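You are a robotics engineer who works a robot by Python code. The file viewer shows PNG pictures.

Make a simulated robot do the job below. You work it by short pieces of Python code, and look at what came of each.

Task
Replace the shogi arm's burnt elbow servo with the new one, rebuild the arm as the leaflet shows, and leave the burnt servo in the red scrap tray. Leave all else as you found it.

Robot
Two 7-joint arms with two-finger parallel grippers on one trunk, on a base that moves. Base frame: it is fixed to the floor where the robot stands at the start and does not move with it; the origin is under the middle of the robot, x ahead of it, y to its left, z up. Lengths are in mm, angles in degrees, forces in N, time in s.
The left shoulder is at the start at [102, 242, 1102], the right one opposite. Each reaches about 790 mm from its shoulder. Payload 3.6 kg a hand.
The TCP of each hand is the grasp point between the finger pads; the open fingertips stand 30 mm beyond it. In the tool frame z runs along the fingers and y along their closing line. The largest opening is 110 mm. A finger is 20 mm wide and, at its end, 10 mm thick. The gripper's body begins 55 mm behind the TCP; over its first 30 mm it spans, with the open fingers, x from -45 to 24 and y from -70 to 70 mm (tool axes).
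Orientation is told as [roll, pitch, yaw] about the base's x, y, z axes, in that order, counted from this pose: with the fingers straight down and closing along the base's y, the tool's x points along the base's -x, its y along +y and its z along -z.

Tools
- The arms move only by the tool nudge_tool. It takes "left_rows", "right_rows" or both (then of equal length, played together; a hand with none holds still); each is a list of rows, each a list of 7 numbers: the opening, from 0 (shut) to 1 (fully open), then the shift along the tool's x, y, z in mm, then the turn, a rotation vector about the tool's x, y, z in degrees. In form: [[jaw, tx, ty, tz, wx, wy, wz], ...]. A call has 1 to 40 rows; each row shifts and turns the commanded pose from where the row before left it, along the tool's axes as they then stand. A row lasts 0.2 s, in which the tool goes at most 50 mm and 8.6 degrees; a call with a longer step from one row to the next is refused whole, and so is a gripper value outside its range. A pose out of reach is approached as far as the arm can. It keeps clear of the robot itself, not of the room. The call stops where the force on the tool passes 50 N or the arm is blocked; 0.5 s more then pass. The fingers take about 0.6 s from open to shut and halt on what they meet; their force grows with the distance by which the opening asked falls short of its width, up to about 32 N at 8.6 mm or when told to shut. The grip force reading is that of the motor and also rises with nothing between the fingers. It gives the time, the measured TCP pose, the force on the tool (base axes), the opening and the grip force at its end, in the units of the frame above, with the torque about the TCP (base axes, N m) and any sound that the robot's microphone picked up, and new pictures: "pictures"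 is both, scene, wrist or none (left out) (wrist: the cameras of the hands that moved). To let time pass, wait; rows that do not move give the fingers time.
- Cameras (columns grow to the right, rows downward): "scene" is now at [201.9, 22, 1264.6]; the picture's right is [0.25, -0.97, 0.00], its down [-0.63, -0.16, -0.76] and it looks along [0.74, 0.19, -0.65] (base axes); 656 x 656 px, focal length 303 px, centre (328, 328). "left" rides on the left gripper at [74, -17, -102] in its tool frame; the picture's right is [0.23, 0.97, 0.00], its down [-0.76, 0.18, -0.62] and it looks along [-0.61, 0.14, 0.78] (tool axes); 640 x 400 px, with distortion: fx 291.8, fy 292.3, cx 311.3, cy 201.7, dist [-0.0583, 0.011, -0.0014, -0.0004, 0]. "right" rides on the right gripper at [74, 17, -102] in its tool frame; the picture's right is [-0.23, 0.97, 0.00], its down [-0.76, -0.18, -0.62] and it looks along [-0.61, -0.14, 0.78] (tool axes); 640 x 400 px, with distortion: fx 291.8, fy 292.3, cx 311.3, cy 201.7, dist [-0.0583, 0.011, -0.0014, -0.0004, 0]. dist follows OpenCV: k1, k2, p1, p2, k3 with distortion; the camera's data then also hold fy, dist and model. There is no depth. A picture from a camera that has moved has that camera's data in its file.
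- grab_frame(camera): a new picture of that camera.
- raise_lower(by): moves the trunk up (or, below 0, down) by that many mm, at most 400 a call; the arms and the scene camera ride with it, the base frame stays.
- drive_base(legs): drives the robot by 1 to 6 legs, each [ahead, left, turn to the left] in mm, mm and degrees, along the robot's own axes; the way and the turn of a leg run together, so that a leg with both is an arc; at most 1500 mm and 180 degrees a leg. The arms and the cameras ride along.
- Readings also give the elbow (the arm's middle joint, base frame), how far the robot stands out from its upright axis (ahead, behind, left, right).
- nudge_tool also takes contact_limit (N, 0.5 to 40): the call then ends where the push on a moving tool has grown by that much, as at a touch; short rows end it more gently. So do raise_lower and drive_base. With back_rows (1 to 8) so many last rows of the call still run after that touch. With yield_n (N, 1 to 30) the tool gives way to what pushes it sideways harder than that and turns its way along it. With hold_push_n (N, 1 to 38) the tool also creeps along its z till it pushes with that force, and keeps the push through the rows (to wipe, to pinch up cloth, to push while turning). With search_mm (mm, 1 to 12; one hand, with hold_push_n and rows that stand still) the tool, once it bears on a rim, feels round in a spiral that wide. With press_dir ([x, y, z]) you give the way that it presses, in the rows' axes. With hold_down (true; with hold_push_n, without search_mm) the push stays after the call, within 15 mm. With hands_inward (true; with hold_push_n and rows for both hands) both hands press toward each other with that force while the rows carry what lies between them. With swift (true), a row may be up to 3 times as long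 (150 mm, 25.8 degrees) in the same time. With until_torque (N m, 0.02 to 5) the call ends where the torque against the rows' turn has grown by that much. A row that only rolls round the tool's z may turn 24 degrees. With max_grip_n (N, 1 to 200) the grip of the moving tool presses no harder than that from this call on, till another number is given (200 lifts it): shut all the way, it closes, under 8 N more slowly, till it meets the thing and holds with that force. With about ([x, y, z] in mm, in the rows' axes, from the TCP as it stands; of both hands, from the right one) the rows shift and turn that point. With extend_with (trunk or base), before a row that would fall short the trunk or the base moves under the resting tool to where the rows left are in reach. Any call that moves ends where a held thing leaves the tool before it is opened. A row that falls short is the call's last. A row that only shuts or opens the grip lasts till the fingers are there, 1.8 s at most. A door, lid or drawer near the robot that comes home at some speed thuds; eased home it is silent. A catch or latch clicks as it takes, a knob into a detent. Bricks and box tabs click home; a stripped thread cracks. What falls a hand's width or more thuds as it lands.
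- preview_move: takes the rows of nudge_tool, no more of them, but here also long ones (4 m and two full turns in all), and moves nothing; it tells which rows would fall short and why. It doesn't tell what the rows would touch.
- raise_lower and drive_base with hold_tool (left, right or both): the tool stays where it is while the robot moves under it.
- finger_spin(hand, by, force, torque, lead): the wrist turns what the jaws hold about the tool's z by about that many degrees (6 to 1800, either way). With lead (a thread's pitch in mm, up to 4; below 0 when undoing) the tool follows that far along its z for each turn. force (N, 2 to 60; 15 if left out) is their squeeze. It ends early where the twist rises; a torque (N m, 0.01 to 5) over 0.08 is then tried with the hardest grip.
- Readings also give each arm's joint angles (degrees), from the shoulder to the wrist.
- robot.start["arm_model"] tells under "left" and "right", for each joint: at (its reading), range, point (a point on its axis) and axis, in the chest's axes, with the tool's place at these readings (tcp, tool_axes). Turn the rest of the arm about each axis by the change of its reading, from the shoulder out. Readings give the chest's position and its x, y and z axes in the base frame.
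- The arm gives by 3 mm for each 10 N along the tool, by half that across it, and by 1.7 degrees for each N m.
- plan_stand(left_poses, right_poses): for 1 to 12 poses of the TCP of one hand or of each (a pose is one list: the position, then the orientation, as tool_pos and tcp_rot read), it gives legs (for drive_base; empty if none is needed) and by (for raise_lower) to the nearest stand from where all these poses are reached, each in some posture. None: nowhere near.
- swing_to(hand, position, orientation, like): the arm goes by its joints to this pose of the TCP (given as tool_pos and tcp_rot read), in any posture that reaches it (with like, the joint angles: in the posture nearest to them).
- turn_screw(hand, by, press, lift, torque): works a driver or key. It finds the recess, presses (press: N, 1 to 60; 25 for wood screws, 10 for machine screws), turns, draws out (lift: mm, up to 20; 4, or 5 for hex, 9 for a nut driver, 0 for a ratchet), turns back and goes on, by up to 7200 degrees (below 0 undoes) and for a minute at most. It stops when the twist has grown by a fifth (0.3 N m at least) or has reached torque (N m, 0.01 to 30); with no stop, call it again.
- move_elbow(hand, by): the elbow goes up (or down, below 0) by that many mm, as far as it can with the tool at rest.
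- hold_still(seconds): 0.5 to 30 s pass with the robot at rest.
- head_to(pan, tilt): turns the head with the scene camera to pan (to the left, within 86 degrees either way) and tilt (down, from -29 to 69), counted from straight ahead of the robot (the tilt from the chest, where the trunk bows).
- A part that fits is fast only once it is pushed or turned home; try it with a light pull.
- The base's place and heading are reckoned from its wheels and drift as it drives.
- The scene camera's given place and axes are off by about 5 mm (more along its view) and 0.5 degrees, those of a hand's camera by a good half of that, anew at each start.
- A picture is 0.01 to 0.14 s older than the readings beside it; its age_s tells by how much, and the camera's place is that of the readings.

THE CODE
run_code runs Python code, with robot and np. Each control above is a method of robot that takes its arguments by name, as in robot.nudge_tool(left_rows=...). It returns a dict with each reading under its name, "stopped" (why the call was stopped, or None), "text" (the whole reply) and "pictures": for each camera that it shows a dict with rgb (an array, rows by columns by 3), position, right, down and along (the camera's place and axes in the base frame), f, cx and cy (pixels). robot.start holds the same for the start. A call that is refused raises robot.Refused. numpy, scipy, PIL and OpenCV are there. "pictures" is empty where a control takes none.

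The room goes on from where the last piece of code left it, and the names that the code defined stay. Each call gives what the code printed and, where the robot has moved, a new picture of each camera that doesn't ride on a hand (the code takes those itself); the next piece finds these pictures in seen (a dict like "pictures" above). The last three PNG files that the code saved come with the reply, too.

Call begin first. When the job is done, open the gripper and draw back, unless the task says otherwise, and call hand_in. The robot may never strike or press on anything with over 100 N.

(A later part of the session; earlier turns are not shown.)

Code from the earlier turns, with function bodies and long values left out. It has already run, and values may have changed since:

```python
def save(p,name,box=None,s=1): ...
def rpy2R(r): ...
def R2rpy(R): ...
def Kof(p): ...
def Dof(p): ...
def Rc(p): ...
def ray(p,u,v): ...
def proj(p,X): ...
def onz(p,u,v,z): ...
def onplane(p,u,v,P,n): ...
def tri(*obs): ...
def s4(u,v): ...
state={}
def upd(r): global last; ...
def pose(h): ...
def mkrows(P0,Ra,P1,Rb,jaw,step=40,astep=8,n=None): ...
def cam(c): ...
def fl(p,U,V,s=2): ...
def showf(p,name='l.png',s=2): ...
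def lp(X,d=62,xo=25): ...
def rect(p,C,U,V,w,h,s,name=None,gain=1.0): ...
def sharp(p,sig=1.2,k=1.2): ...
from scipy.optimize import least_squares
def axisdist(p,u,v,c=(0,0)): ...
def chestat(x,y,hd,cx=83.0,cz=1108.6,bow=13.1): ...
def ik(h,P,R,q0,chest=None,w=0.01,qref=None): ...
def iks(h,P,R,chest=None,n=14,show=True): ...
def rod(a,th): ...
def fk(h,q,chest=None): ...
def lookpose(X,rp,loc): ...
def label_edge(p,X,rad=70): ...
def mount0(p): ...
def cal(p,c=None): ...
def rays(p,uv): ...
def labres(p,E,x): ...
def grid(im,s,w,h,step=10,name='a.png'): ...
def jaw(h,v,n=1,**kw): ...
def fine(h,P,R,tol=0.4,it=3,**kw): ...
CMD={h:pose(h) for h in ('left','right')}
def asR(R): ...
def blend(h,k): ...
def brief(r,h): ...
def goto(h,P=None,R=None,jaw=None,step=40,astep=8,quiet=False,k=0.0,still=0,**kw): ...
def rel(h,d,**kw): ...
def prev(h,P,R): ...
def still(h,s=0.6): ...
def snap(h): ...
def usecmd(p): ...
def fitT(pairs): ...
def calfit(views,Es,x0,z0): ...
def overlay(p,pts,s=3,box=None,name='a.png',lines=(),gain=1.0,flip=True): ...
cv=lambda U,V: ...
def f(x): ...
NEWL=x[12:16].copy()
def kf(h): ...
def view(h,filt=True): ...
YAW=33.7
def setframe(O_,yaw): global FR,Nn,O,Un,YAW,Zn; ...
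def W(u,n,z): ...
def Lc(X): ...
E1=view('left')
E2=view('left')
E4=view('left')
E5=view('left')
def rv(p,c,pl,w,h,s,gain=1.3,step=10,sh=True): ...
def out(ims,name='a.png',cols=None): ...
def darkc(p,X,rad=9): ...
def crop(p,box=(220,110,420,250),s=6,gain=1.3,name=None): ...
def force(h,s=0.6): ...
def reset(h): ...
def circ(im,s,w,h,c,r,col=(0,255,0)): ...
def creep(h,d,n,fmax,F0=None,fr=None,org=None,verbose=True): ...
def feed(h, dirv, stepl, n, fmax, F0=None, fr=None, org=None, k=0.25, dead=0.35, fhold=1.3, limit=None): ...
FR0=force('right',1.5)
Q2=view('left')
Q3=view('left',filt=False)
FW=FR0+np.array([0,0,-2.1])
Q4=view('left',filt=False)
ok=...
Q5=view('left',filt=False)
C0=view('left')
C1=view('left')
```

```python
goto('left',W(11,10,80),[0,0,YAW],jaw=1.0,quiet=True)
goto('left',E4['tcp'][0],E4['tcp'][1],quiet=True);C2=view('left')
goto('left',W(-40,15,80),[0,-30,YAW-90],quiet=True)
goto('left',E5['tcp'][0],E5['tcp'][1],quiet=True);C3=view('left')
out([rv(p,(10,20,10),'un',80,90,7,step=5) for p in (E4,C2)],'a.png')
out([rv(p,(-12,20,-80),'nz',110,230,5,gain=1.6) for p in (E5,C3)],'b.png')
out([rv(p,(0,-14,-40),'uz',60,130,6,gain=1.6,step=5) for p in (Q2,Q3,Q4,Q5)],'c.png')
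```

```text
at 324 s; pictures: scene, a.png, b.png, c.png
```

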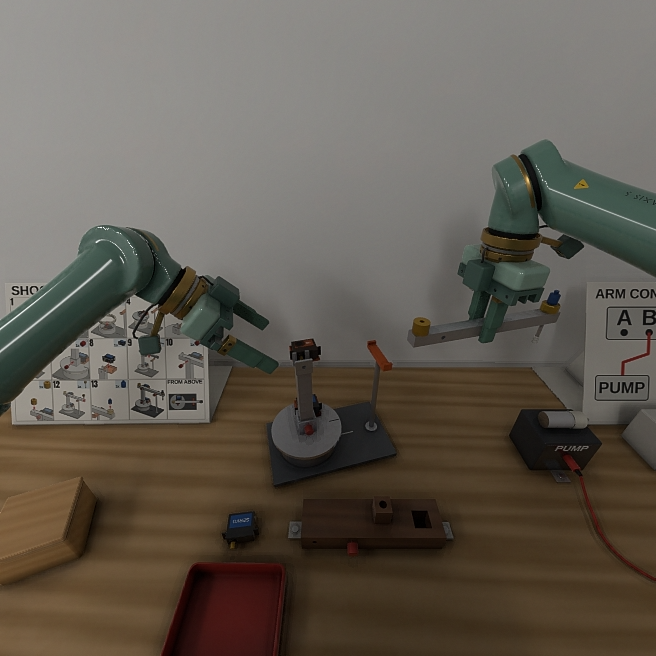

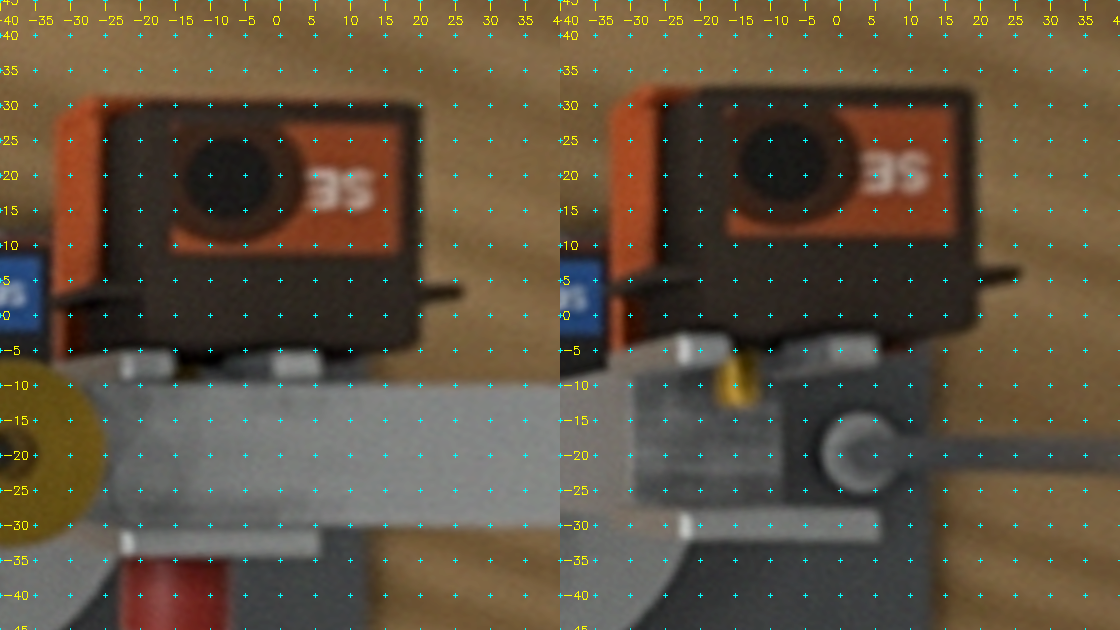

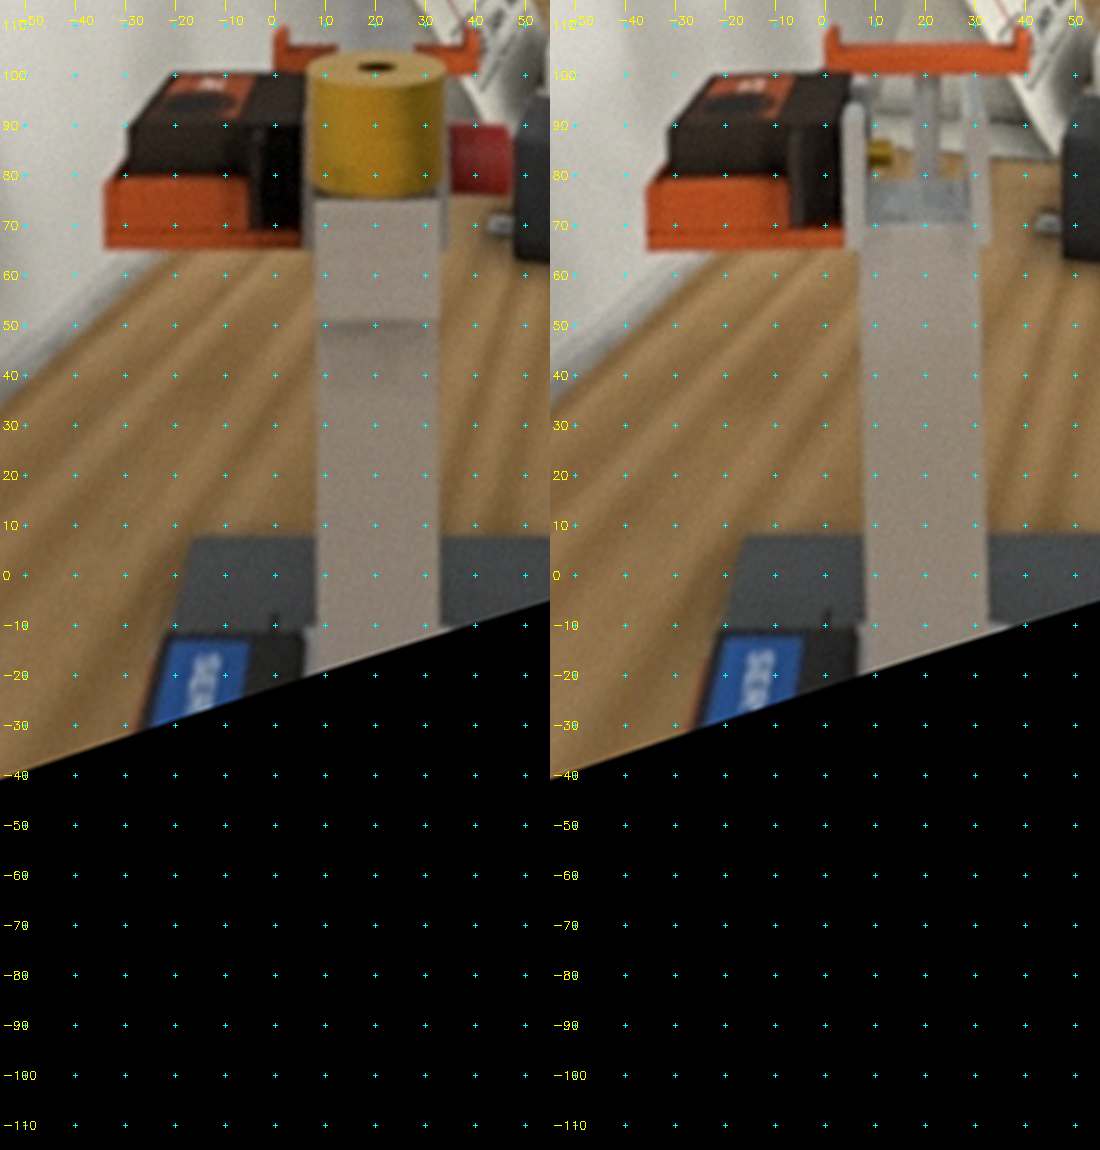

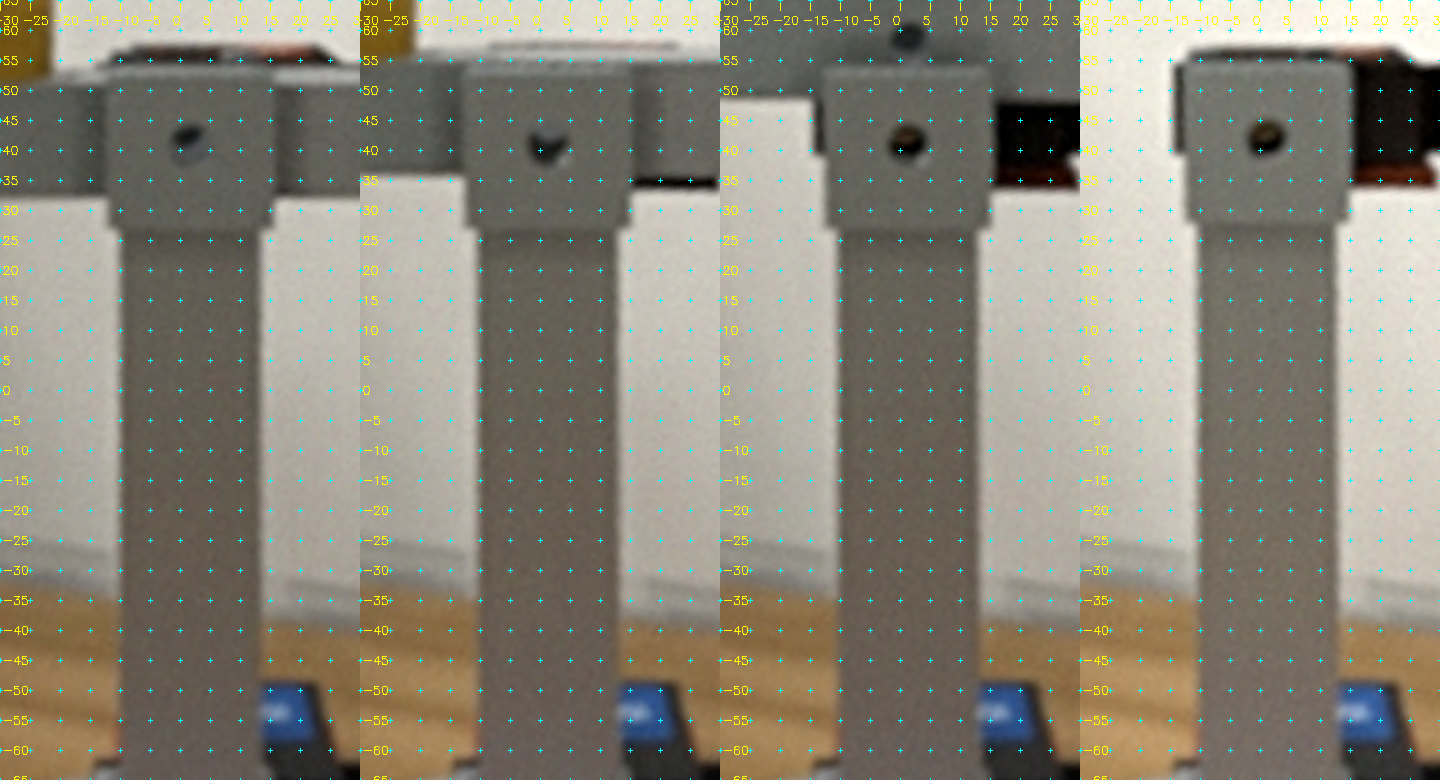

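```python
Xb,e=tri(*[darkc(p,W(1.5,41.7,10),12) for p in (C0,C1,C2)]);print(Lc(Xb),e)
Xb,e=tri(*[darkc(p,W(2.5,39.5,10),12) for p in (E1,E2,E4)]);print(Lc(Xb),e)
goto('left',W(-40,15,80),[0,-30,YAW-90],quiet=True)
goto('left',W(0,15,80),[0,0,YAW-45],quiet=True)
goto('left',W(10.2,30,70),[0,0,YAW],jaw=0.5,quiet=True);view('left')
goto('left',W(10.2,40.3,50),[0,0,YAW],step=10,quiet=True);C4=view('left')
goto('left',W(10.2,40.3,31.5),step=6);C5=view('left')
out([rv(p,(10,30,10),'un',80,70,8,step=5) for p in (C4,C5)],'a.png');crop(C5,(230,120,420,260),6,1.5,'b.png');
```

```text
[ 2.12 41.79  9.49] [0.26, 0.35, 0.14]
[ 2.65 39.39  9.54] [0.29, 0.28, 0.25]
t 332.3 left pos [818.2, 269.0, 1003.3] rot [0.3, -0.1, 33.3] dev [0.4 0.4 0.3] F [0.0, 0.1, 0.7] T [-0.03, 0.01, -0.05] gap 54.5 gf 0.2
at 333 s; pictures: scene, a.png, b.png
```

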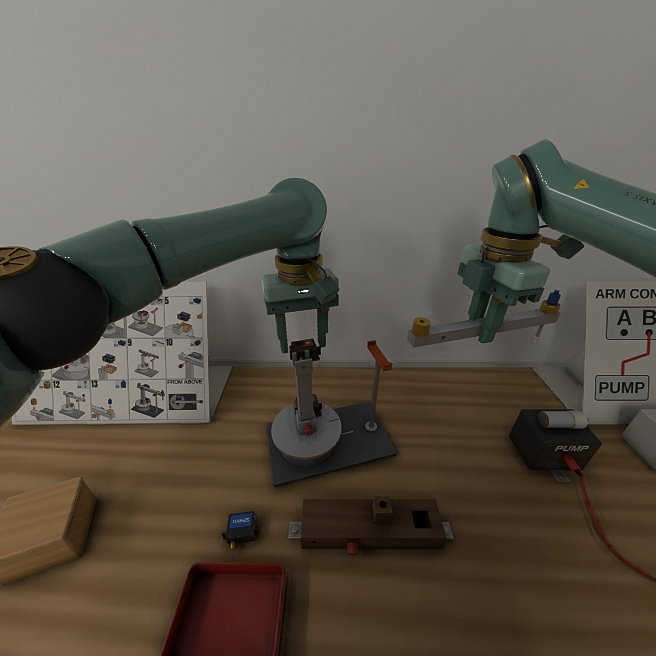

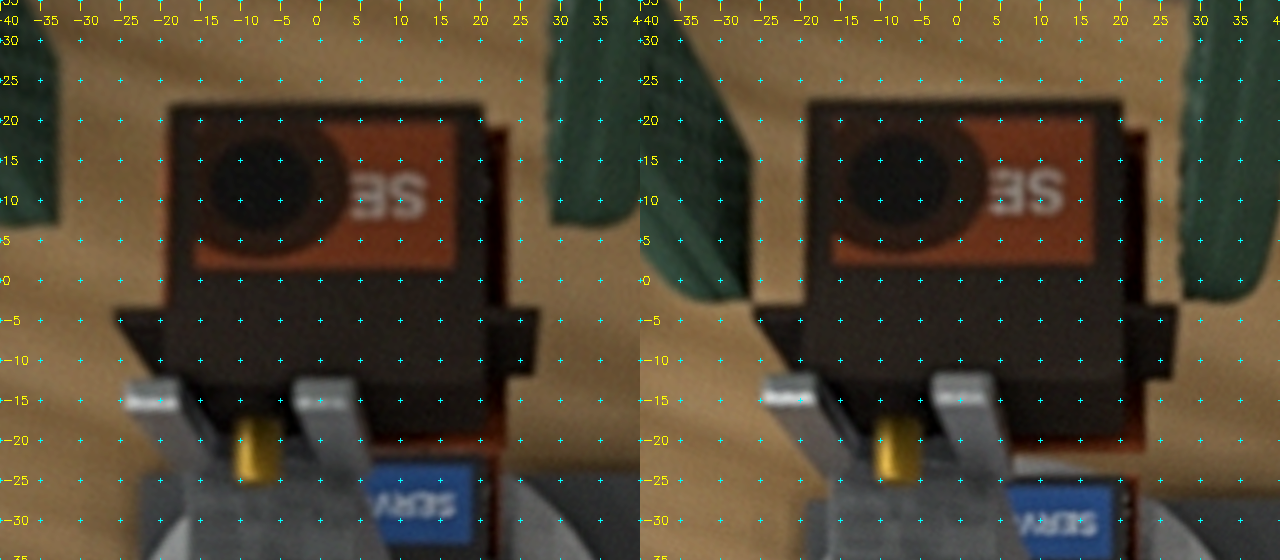

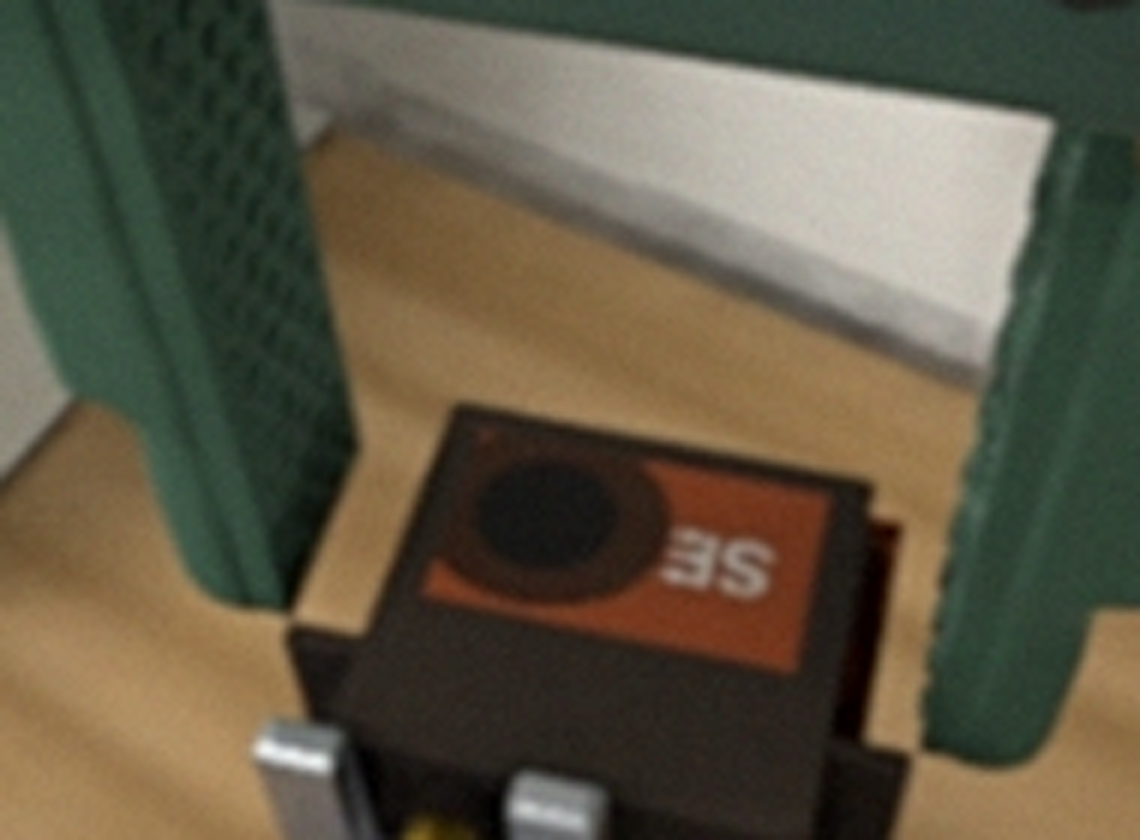

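```python
goto('left',W(10.4,40.8,31.0),quiet=True,still=3)
FL0=force('left',1.5);print(FL0)
jaw('left',0.0,max_grip_n=20);still('left',1.0)
SERVOPOSE=CMD['left'];C6=view('left',filt=False)
ok=creep('left',1.0*Zn,4,2.5,F0=FL0)
if ok: ok=creep('left',2.5*Zn,8,2.5,F0=FL0)
C7=view('left',filt=False)
out([crop(p,(230,90,420,250),4,1.5) for p in (C6,C7)])
```

```text
[0.   0.25 0.05]
t 336.2 left pos [818.2, 266.7, 1003.6] rot [0.2, -0.4, 33.4] dev [-0.1 -2.   1.1] F [-0.11, -0.3, 0.11] T [0.0, -0.04, 0.02] gap 39.1 gf 18.1 
t 337.2 left pos [818.2, 266.7, 1003.5] rot [0.1, -0.4, 33.4] dev [-0.1 -2.   1. ] F [-0.52, 0.01, 0.11] T [0.01, 0.02, -0.02] gap 39.1 gf 17.9 
1 cmd [10.4 40.8 32. ] meas [ 9.5 40.  31.8] F [ 0.2 -1.  -0. ] T [-0.01  0.01  0.  ] gap 39.1 
2 cmd [10.4 40.8 33. ] meas [11.3 40.2 32.4] F [ 0.4 -0.2 -0.1] T [-0.    0.01 -0.04] gap 39.1 
3 cmd [10.4 40.8 34. ] meas [10.3 40.7 33.6] F [ 0.  -1.6 -1. ] T [-0.02  0.02 -0.01] gap 39.1 
4 cmd [10.4 40.8 35. ] meas [11.3 41.1 34.8] F [ 0.2 -0.4 -0.5] T [0.02 0.03 0.  ] gap 39.1 
1 cmd [10.4 40.8 37.5] meas [10.7 40.2 36.7] F [ 0.2 -0.3 -0.6] T [-0.04  0.01  0.01] gap 39.1 
2 cmd [10.4 40.8 40. ] meas [ 9.9 40.8 40.3] F [ 0.2 -0.3 -0.8] T [-0.    0.01  0.04] gap 39.1 
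3 cmd [10.4 40.8 42.5] meas [10.2 41.2 42.5] F [ 0.1 -0.2 -0.3] T [-0.03  0.02  0.  ] gap 39.1 
4 cmd [10.4 40.8 45. ] meas [10.3 40.7 44. ] F [ 0.2 -0.  -0.7] T [ 0.01  0.01 -0.03] gap 39.1 
5 cmd [10.4 40.8 47.5] meas [ 9.9 41.1 47.3] F [ 0.2 -0.2 -0.6] T [-0.    0.01  0.02] gap 39.1 
6 cmd [10.4 40.8 50. ] meas [10.1 40.5 50. ] F [ 0.2  0.3 -0.4] T [-0.01 -0.   -0.01] gap 39.1 
7 cmd [10.4 40.8 52.5] meas [ 9.8 41.2 53.9] F [ 0.4 -0.  -0.8] T [0.04 0.01 0.02] gap 39.1 
8 cmd [10.4 40.8 55. ] meas [10.4 41.  55.2] F [ 0.4  0.1 -0.7] T [-0.01 -0.01  0.02] gap 39.1
at 352 s; pictures: scene, a.png
```

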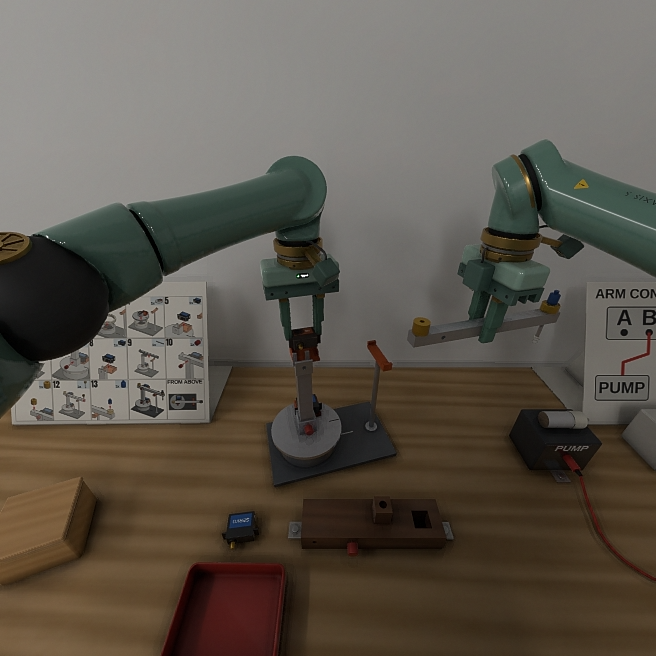

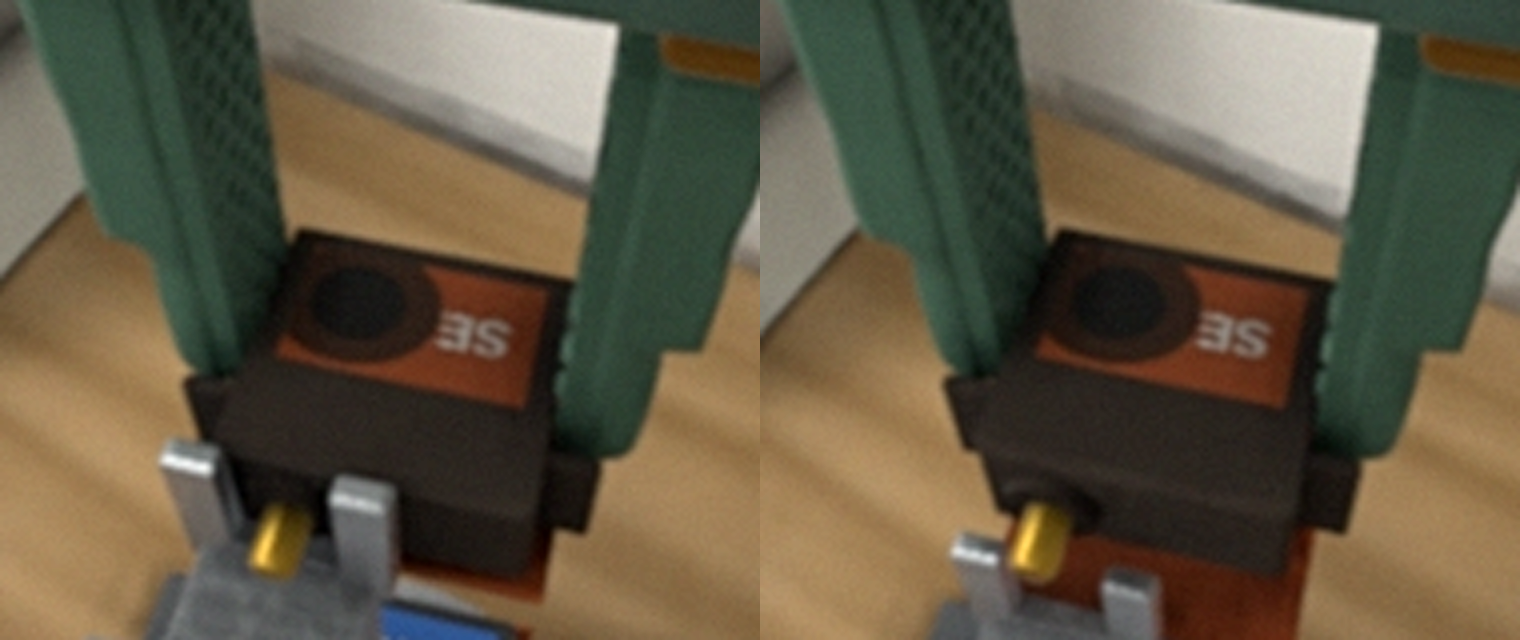

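```python
goto('left',W(10.4,40.8,80),step=8,quiet=True);C8=view('left')
goto('left',W(0,-60,85),step=20,quiet=True)
goto('left',[560,290,950],[0,0,15],step=25,quiet=True)
prev('left',[512,262,805],[0,0,10])
goto('left',[512,262,860],[0,0,10],step=25);T0=view('left');showf(T0,'a.png')
print(state['left_joint angles'])
```

```text
every row is in reach
t 359.0 left pos [512.8, 260.3, 861.1] rot [0.2, -0.1, 9.9] dev [ 0.8 -1.7  1.1] F [-0.1, 0.3, -0.6] T [-0.03, 0.0, 0.01] gap 39.1 gf 18.7 
[104.0, 39.7, -105.0, 137.9, 108.9, -95.9, 123.2]
at 360 s; pictures: scene, a.png
```

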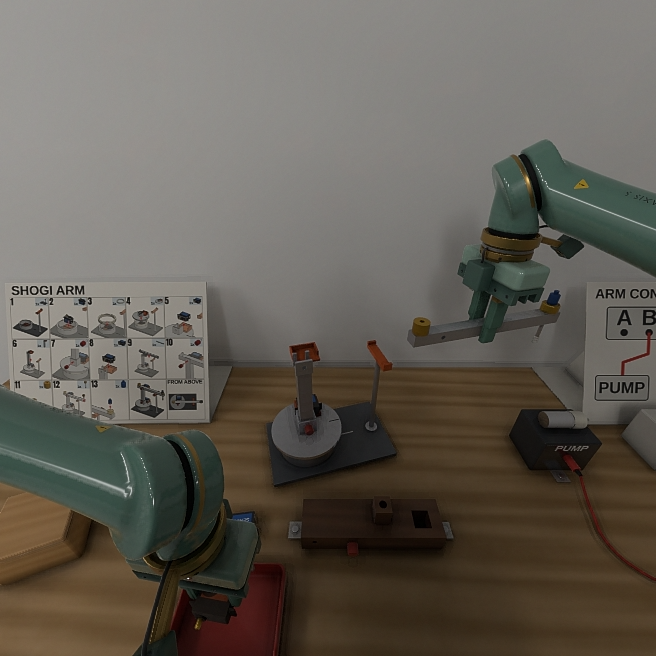

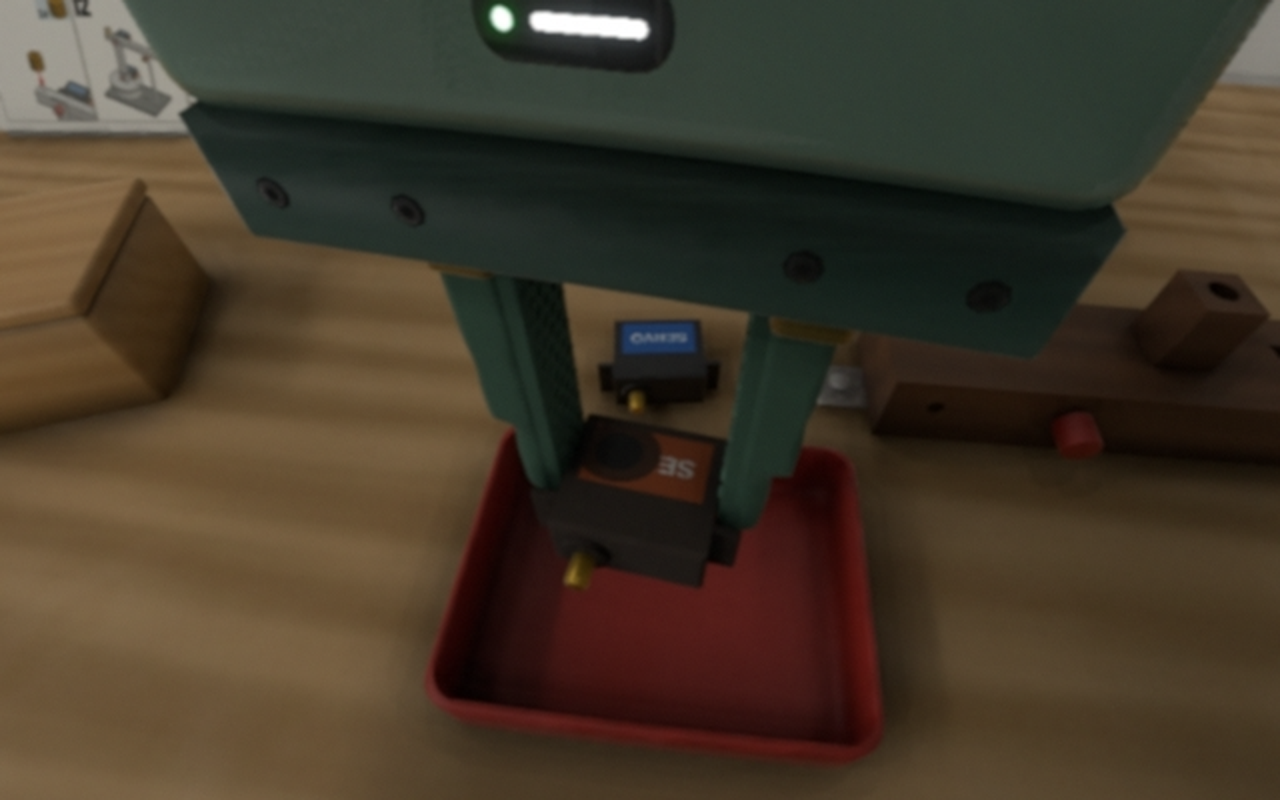

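```python
print([onz(*fl(T0,*a),788) for a in ((432,700),(878,752),(848,452),(508,432))])
goto('left',[512,260,812],[0,0,12],step=10)
F0=force('left',1.0)
ok=creep('left',-1.0*Zn,12,1.2,F0=F0,fr=np.eye(3),org=np.zeros(3))
```

```text
[array([443.93, 299.75, 788.  ]), array([480.96, 180.31, 788.  ]), array([574.67, 208.53, 788.  ]), array([532.36, 329.14, 788.  ])]
t 360.9 left pos [512.6, 260.0, 811.4] rot [0.1, -0.1, 12.1] dev [ 0.6  0.  -0.6] F [0.9, -1.2, -1.0] T [0.04, 0.03, 0.0] gap 39.1 gf 18.4 
1 cmd [512. 260. 811.] meas [513.1 259.4 810.7] F [ 0.2 -0.2 -0.1] T [0.   0.04 0.03] gap 39.1 
2 cmd [512. 260. 810.] meas [513.2 258.5 810.2] F [-0.1 -0.4  0.1] T [-0.02  0.02  0.01] gap 39.1 
3 cmd [512. 260. 809.] meas [512.8 259.3 808.4] F [-0.1  0.6  0. ] T [-0.03  0.   -0.02] gap 39.1 
4 cmd [512. 260. 808.] meas [512.9 259.  807.4] F [ 0.1 -0.2  0. ] T [ 0.   -0.02 -0.02] gap 39.1 
5 cmd [512. 260. 807.] meas [511.7 259.9 806.6] F [0.2 0.  0.1] T [ 0.   -0.02 -0.04] gap 39.1 
6 cmd [512. 260. 806.] meas [513.5 259.4 806.6] F [-0.3 -0.2  1.3] T [0.   0.   0.03] gap 39.1
at 369 s; pictures: scene
```

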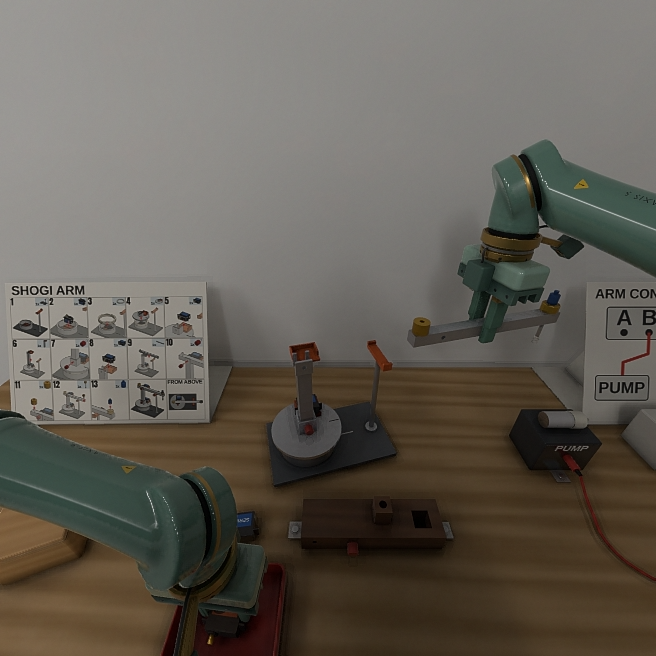

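```python
jaw('left',0.55)
rel('left',[0,0,70],step=15,quiet=True);T1=view('left');crop(T1,(160,0,480,220),3,1.3,'b.png')
goto('left',[580,280,1020],[0,0,20],quiet=True)
goto('left',W(0,-40,80),[0,0,YAW],jaw=1.0,quiet=True);view('left')
goto('left',E4['tcp'][0],E4['tcp'][1],quiet=True);D0=view('left')
goto('left',W(0,15,80),[0,0,YAW-45],quiet=True)
goto('left',W(10.4,40.8,55),[0,0,YAW],quiet=True);D1=view('left')
out([rv(C2,(10,20,11.5),'un',80,90,6,step=5),rv(D0,(10,20,11.5),'un',80,90,6,step=5),rv(C1,(10,20,11.5),'un',80,90,6,step=5),rv(D1,(10,20,11.5),'un',80,90,6,step=5)],'a.png',2)
crop(D1,(230,60,420,220),6,1.3,'c.png');
```

```text
t 369.1 left pos [513.5, 259.9, 805.0] rot [0.1, -0.1, 12.1] dev [ 1.5 -0.1 -1. ] F [0.15, -0.19, 0.43] T [0.0, 0.0, -0.02] gap 60.2 gf 0.0
at 383 s; pictures: scene, b.png, a.png, c.png
```

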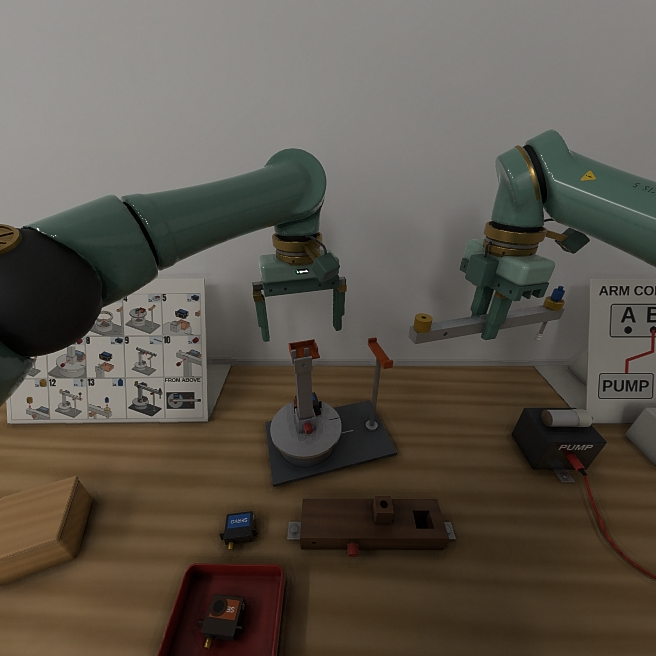

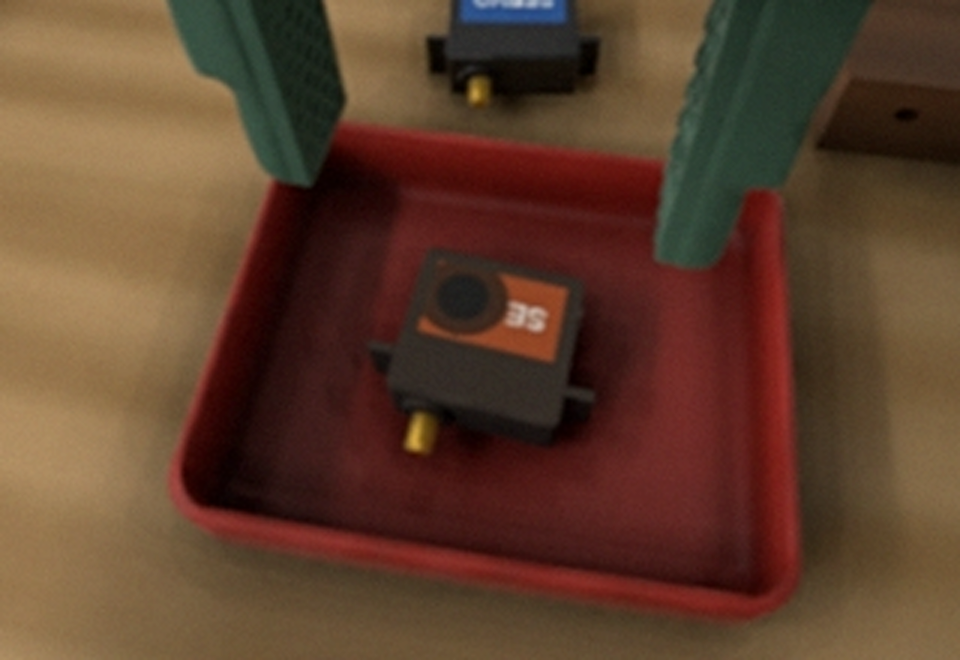

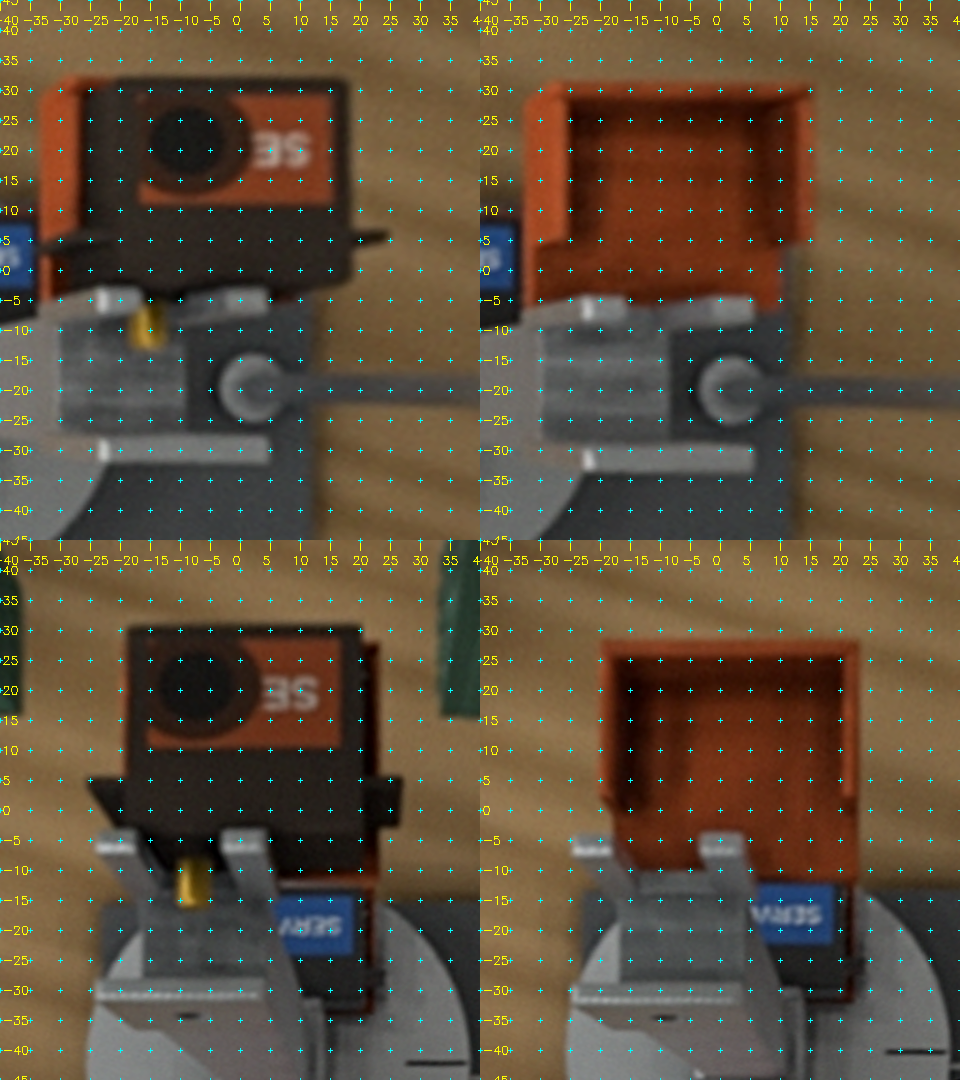

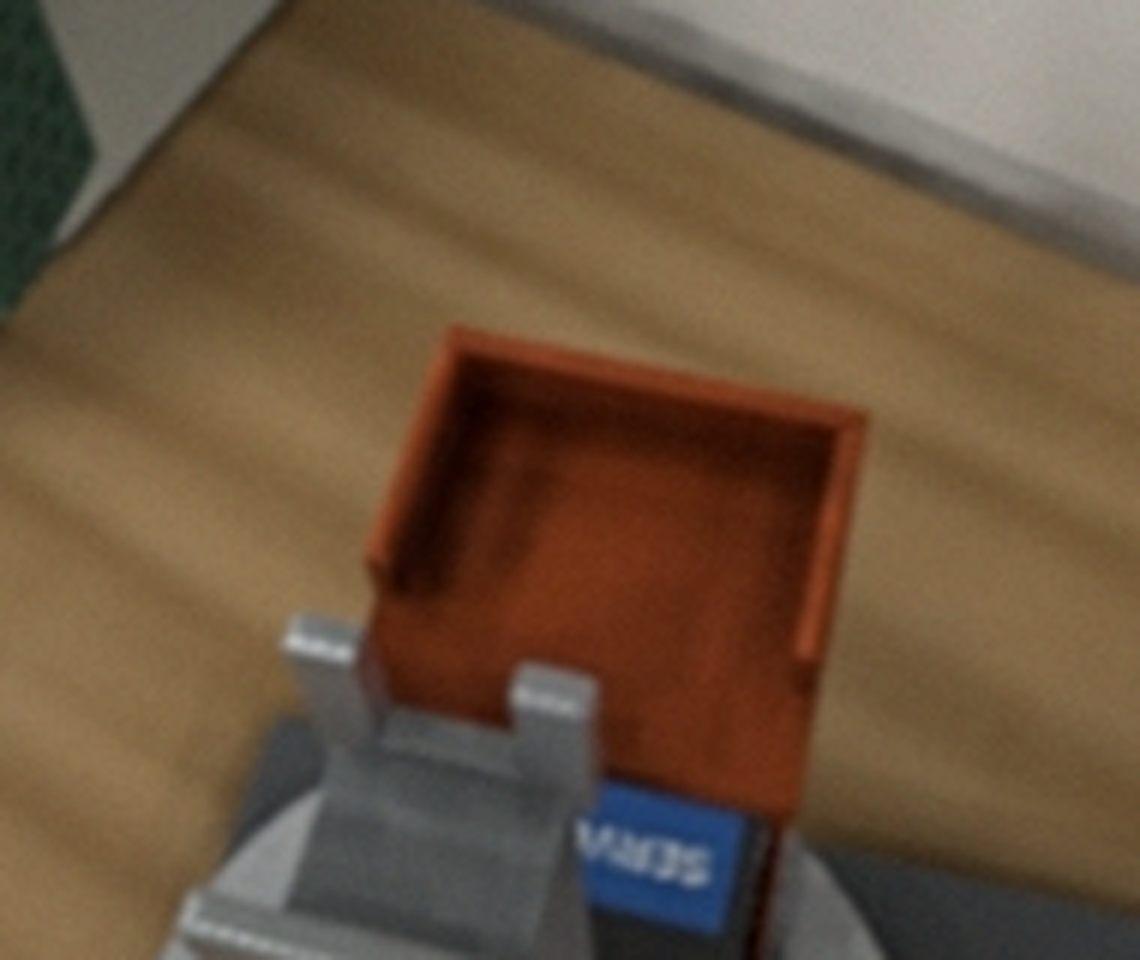

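```python
goto('left',W(0,-60,85),jaw=0.5,quiet=True)
goto('left',[610,300,950],[0,0,24.7],quiet=True);view('left')
goto('left',[607.9,298.9,830],[0,0,24.7],step=25,quiet=True);N2=view('left')
def fitlab(p,x0,free=(0,1,3)):
    E=label_edge(p,x0[:3]);x0=np.r_[x0[:4],18.32,32.36]
    def g(y):
        x=x0.copy();x[list(free)]=y;return labres(p,E,x)
    s=least_squares(g,x0[list(free)],loss='soft_l1',f_scale=.3);x=x0.copy();x[list(free)]=s.x;return x,np.sqrt(np.mean(s.fun**2))
print(fitlab(N2,NEWL))
goto('left',[607.9,298.9,802.0],[0,0,24.7],step=8);N3=view('left')
print(fitlab(N3,NEWL),CMD['left'][0])
out([crop(p,(230,110,420,260),4,1.5) for p in (C5,N3)])
```

```text
(array([608.71, 299.46, 780.44,  24.75,  18.32,  32.36]), np.float64(0.10486065695758746))
t 390.0 left pos [608.2, 299.1, 800.6] rot [0.0, -0.1, 25.1] dev [ 0.3  0.2 -1.4] F [-0.5, 1.1, -0.4] T [-0.02, 0.0, 0.03] gap 55.3 gf 0.1 
(array([608.61, 299.91, 780.44,  24.97,  18.32,  32.36]), np.float64(0.13847718611227633)) [607.9  298.88 801.94]
at 391 s; pictures: scene, a.png
```

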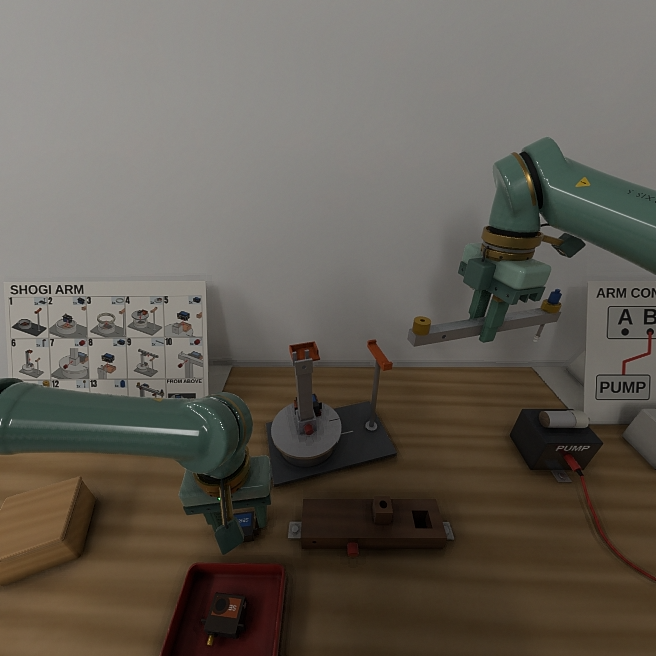

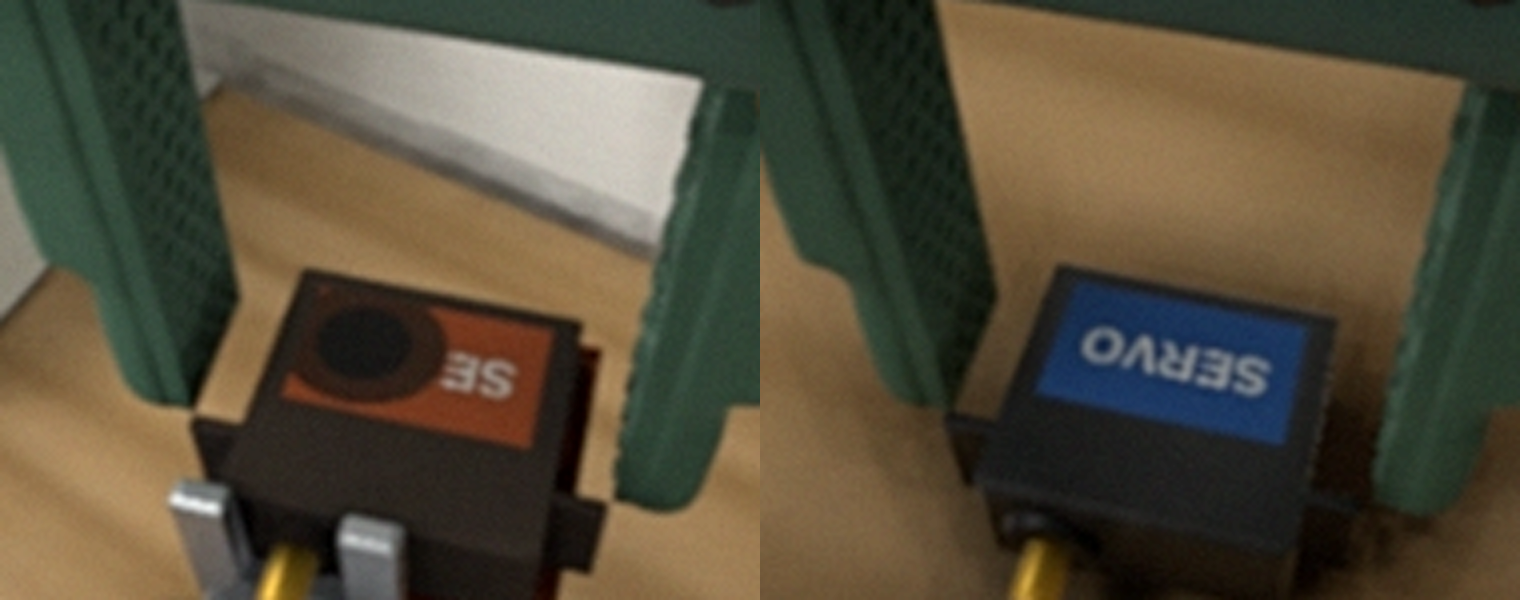

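```python
goto('left',[608.3,299.65,802.0],[0,0,24.8],quiet=True,still=3)
jaw('left',0.0,max_grip_n=20);still('left',1.0)
rel('left',[0,0,40],step=8,quiet=True)
goto('left',[615,295,1030],[0,0,YAW],step=25,quiet=True);N4=view('left')
def rt(p,c,w,h,s,gain=1.6,step=5):
    P,R=p['tcp'];return grid(rect(sharp(p,1.2,.7),P+R@np.array(c,float),-R[:,1],-R[:,0],w,h,s,gain=gain),s,w,h,step,None)
out([rt(p,(10,0,21.5),64,64,10) for p in (C8,N4)])
```

```text
t 392.7 left pos [607.2, 300.2, 801.8] rot [0.1, 0.0, 25.1] dev [-1.1  0.6 -0.2] F [-0.39, -0.06, -0.2] T [0.0, 0.01, 0.02] gap 39.3 gf 18.3 
t 393.7 left pos [607.2, 300.3, 801.8] rot [0.1, 0.0, 25.1] dev [-1.1  0.7 -0.2] F [0.12, 0.29, -0.21] T [0.0, 0.02, 0.02] gap 39.3 gf 18.7
at 398 s; pictures: scene, a.png
```

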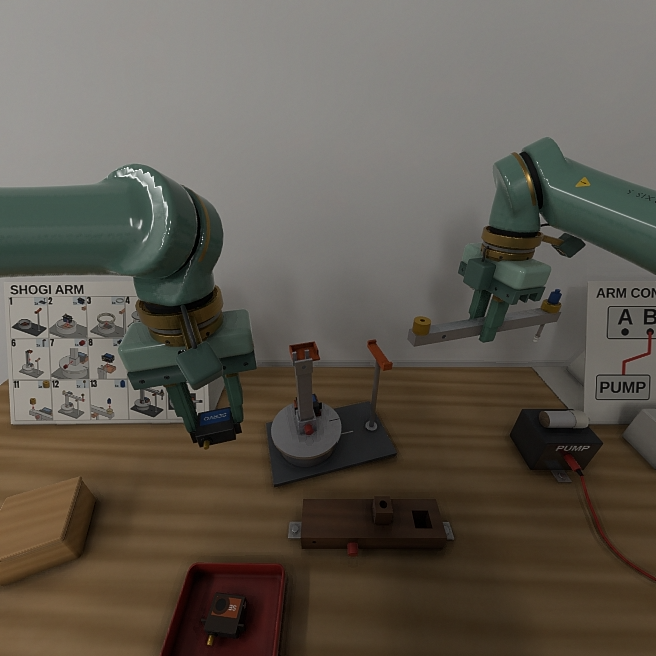

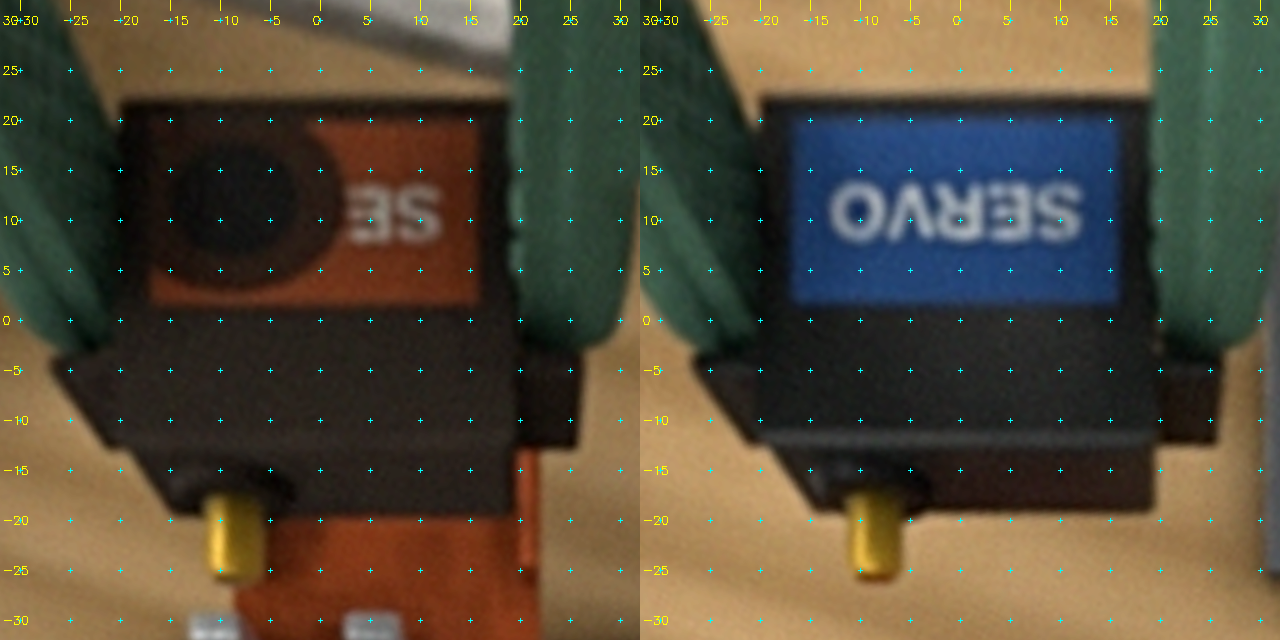

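```python
goto('left',W(5,-50,85),[0,0,YAW],step=25,quiet=True);view('left')
goto('left',W(10.4,40.2,80),[0,0,YAW],step=20,quiet=True);view('left')
goto('left',W(10.4,40.2,56),step=6);N5=view('left',filt=False)
out([rv(p,(5,10,11.5),'un',50,50,9,step=5,gain=1.5) for p in (C6,C7,N5)],'a.png')
for p in (C6,C7,N5):print(Lc(p['tcp'][0]),R2rpy(p['tcp'][1]))
```

```text
t 403.4 left pos [818.2, 268.8, 1025.9] rot [0.0, 0.0, 33.3] dev [ 0.4  0.4 -1.6] F [-0.4, -0.6, -1.1] T [-0.01, -0.01, 0.0] gap 39.3 gf 19.3 
[10.4 40.8 31. ] [ 0.03 -0.01 33.27]
[10.4 40.8 55. ] [ 0.03 -0.01 33.27]
[10.4 40.2 56. ] [ 0.   -0.   33.25]
at 404 s; pictures: scene, a.png
```

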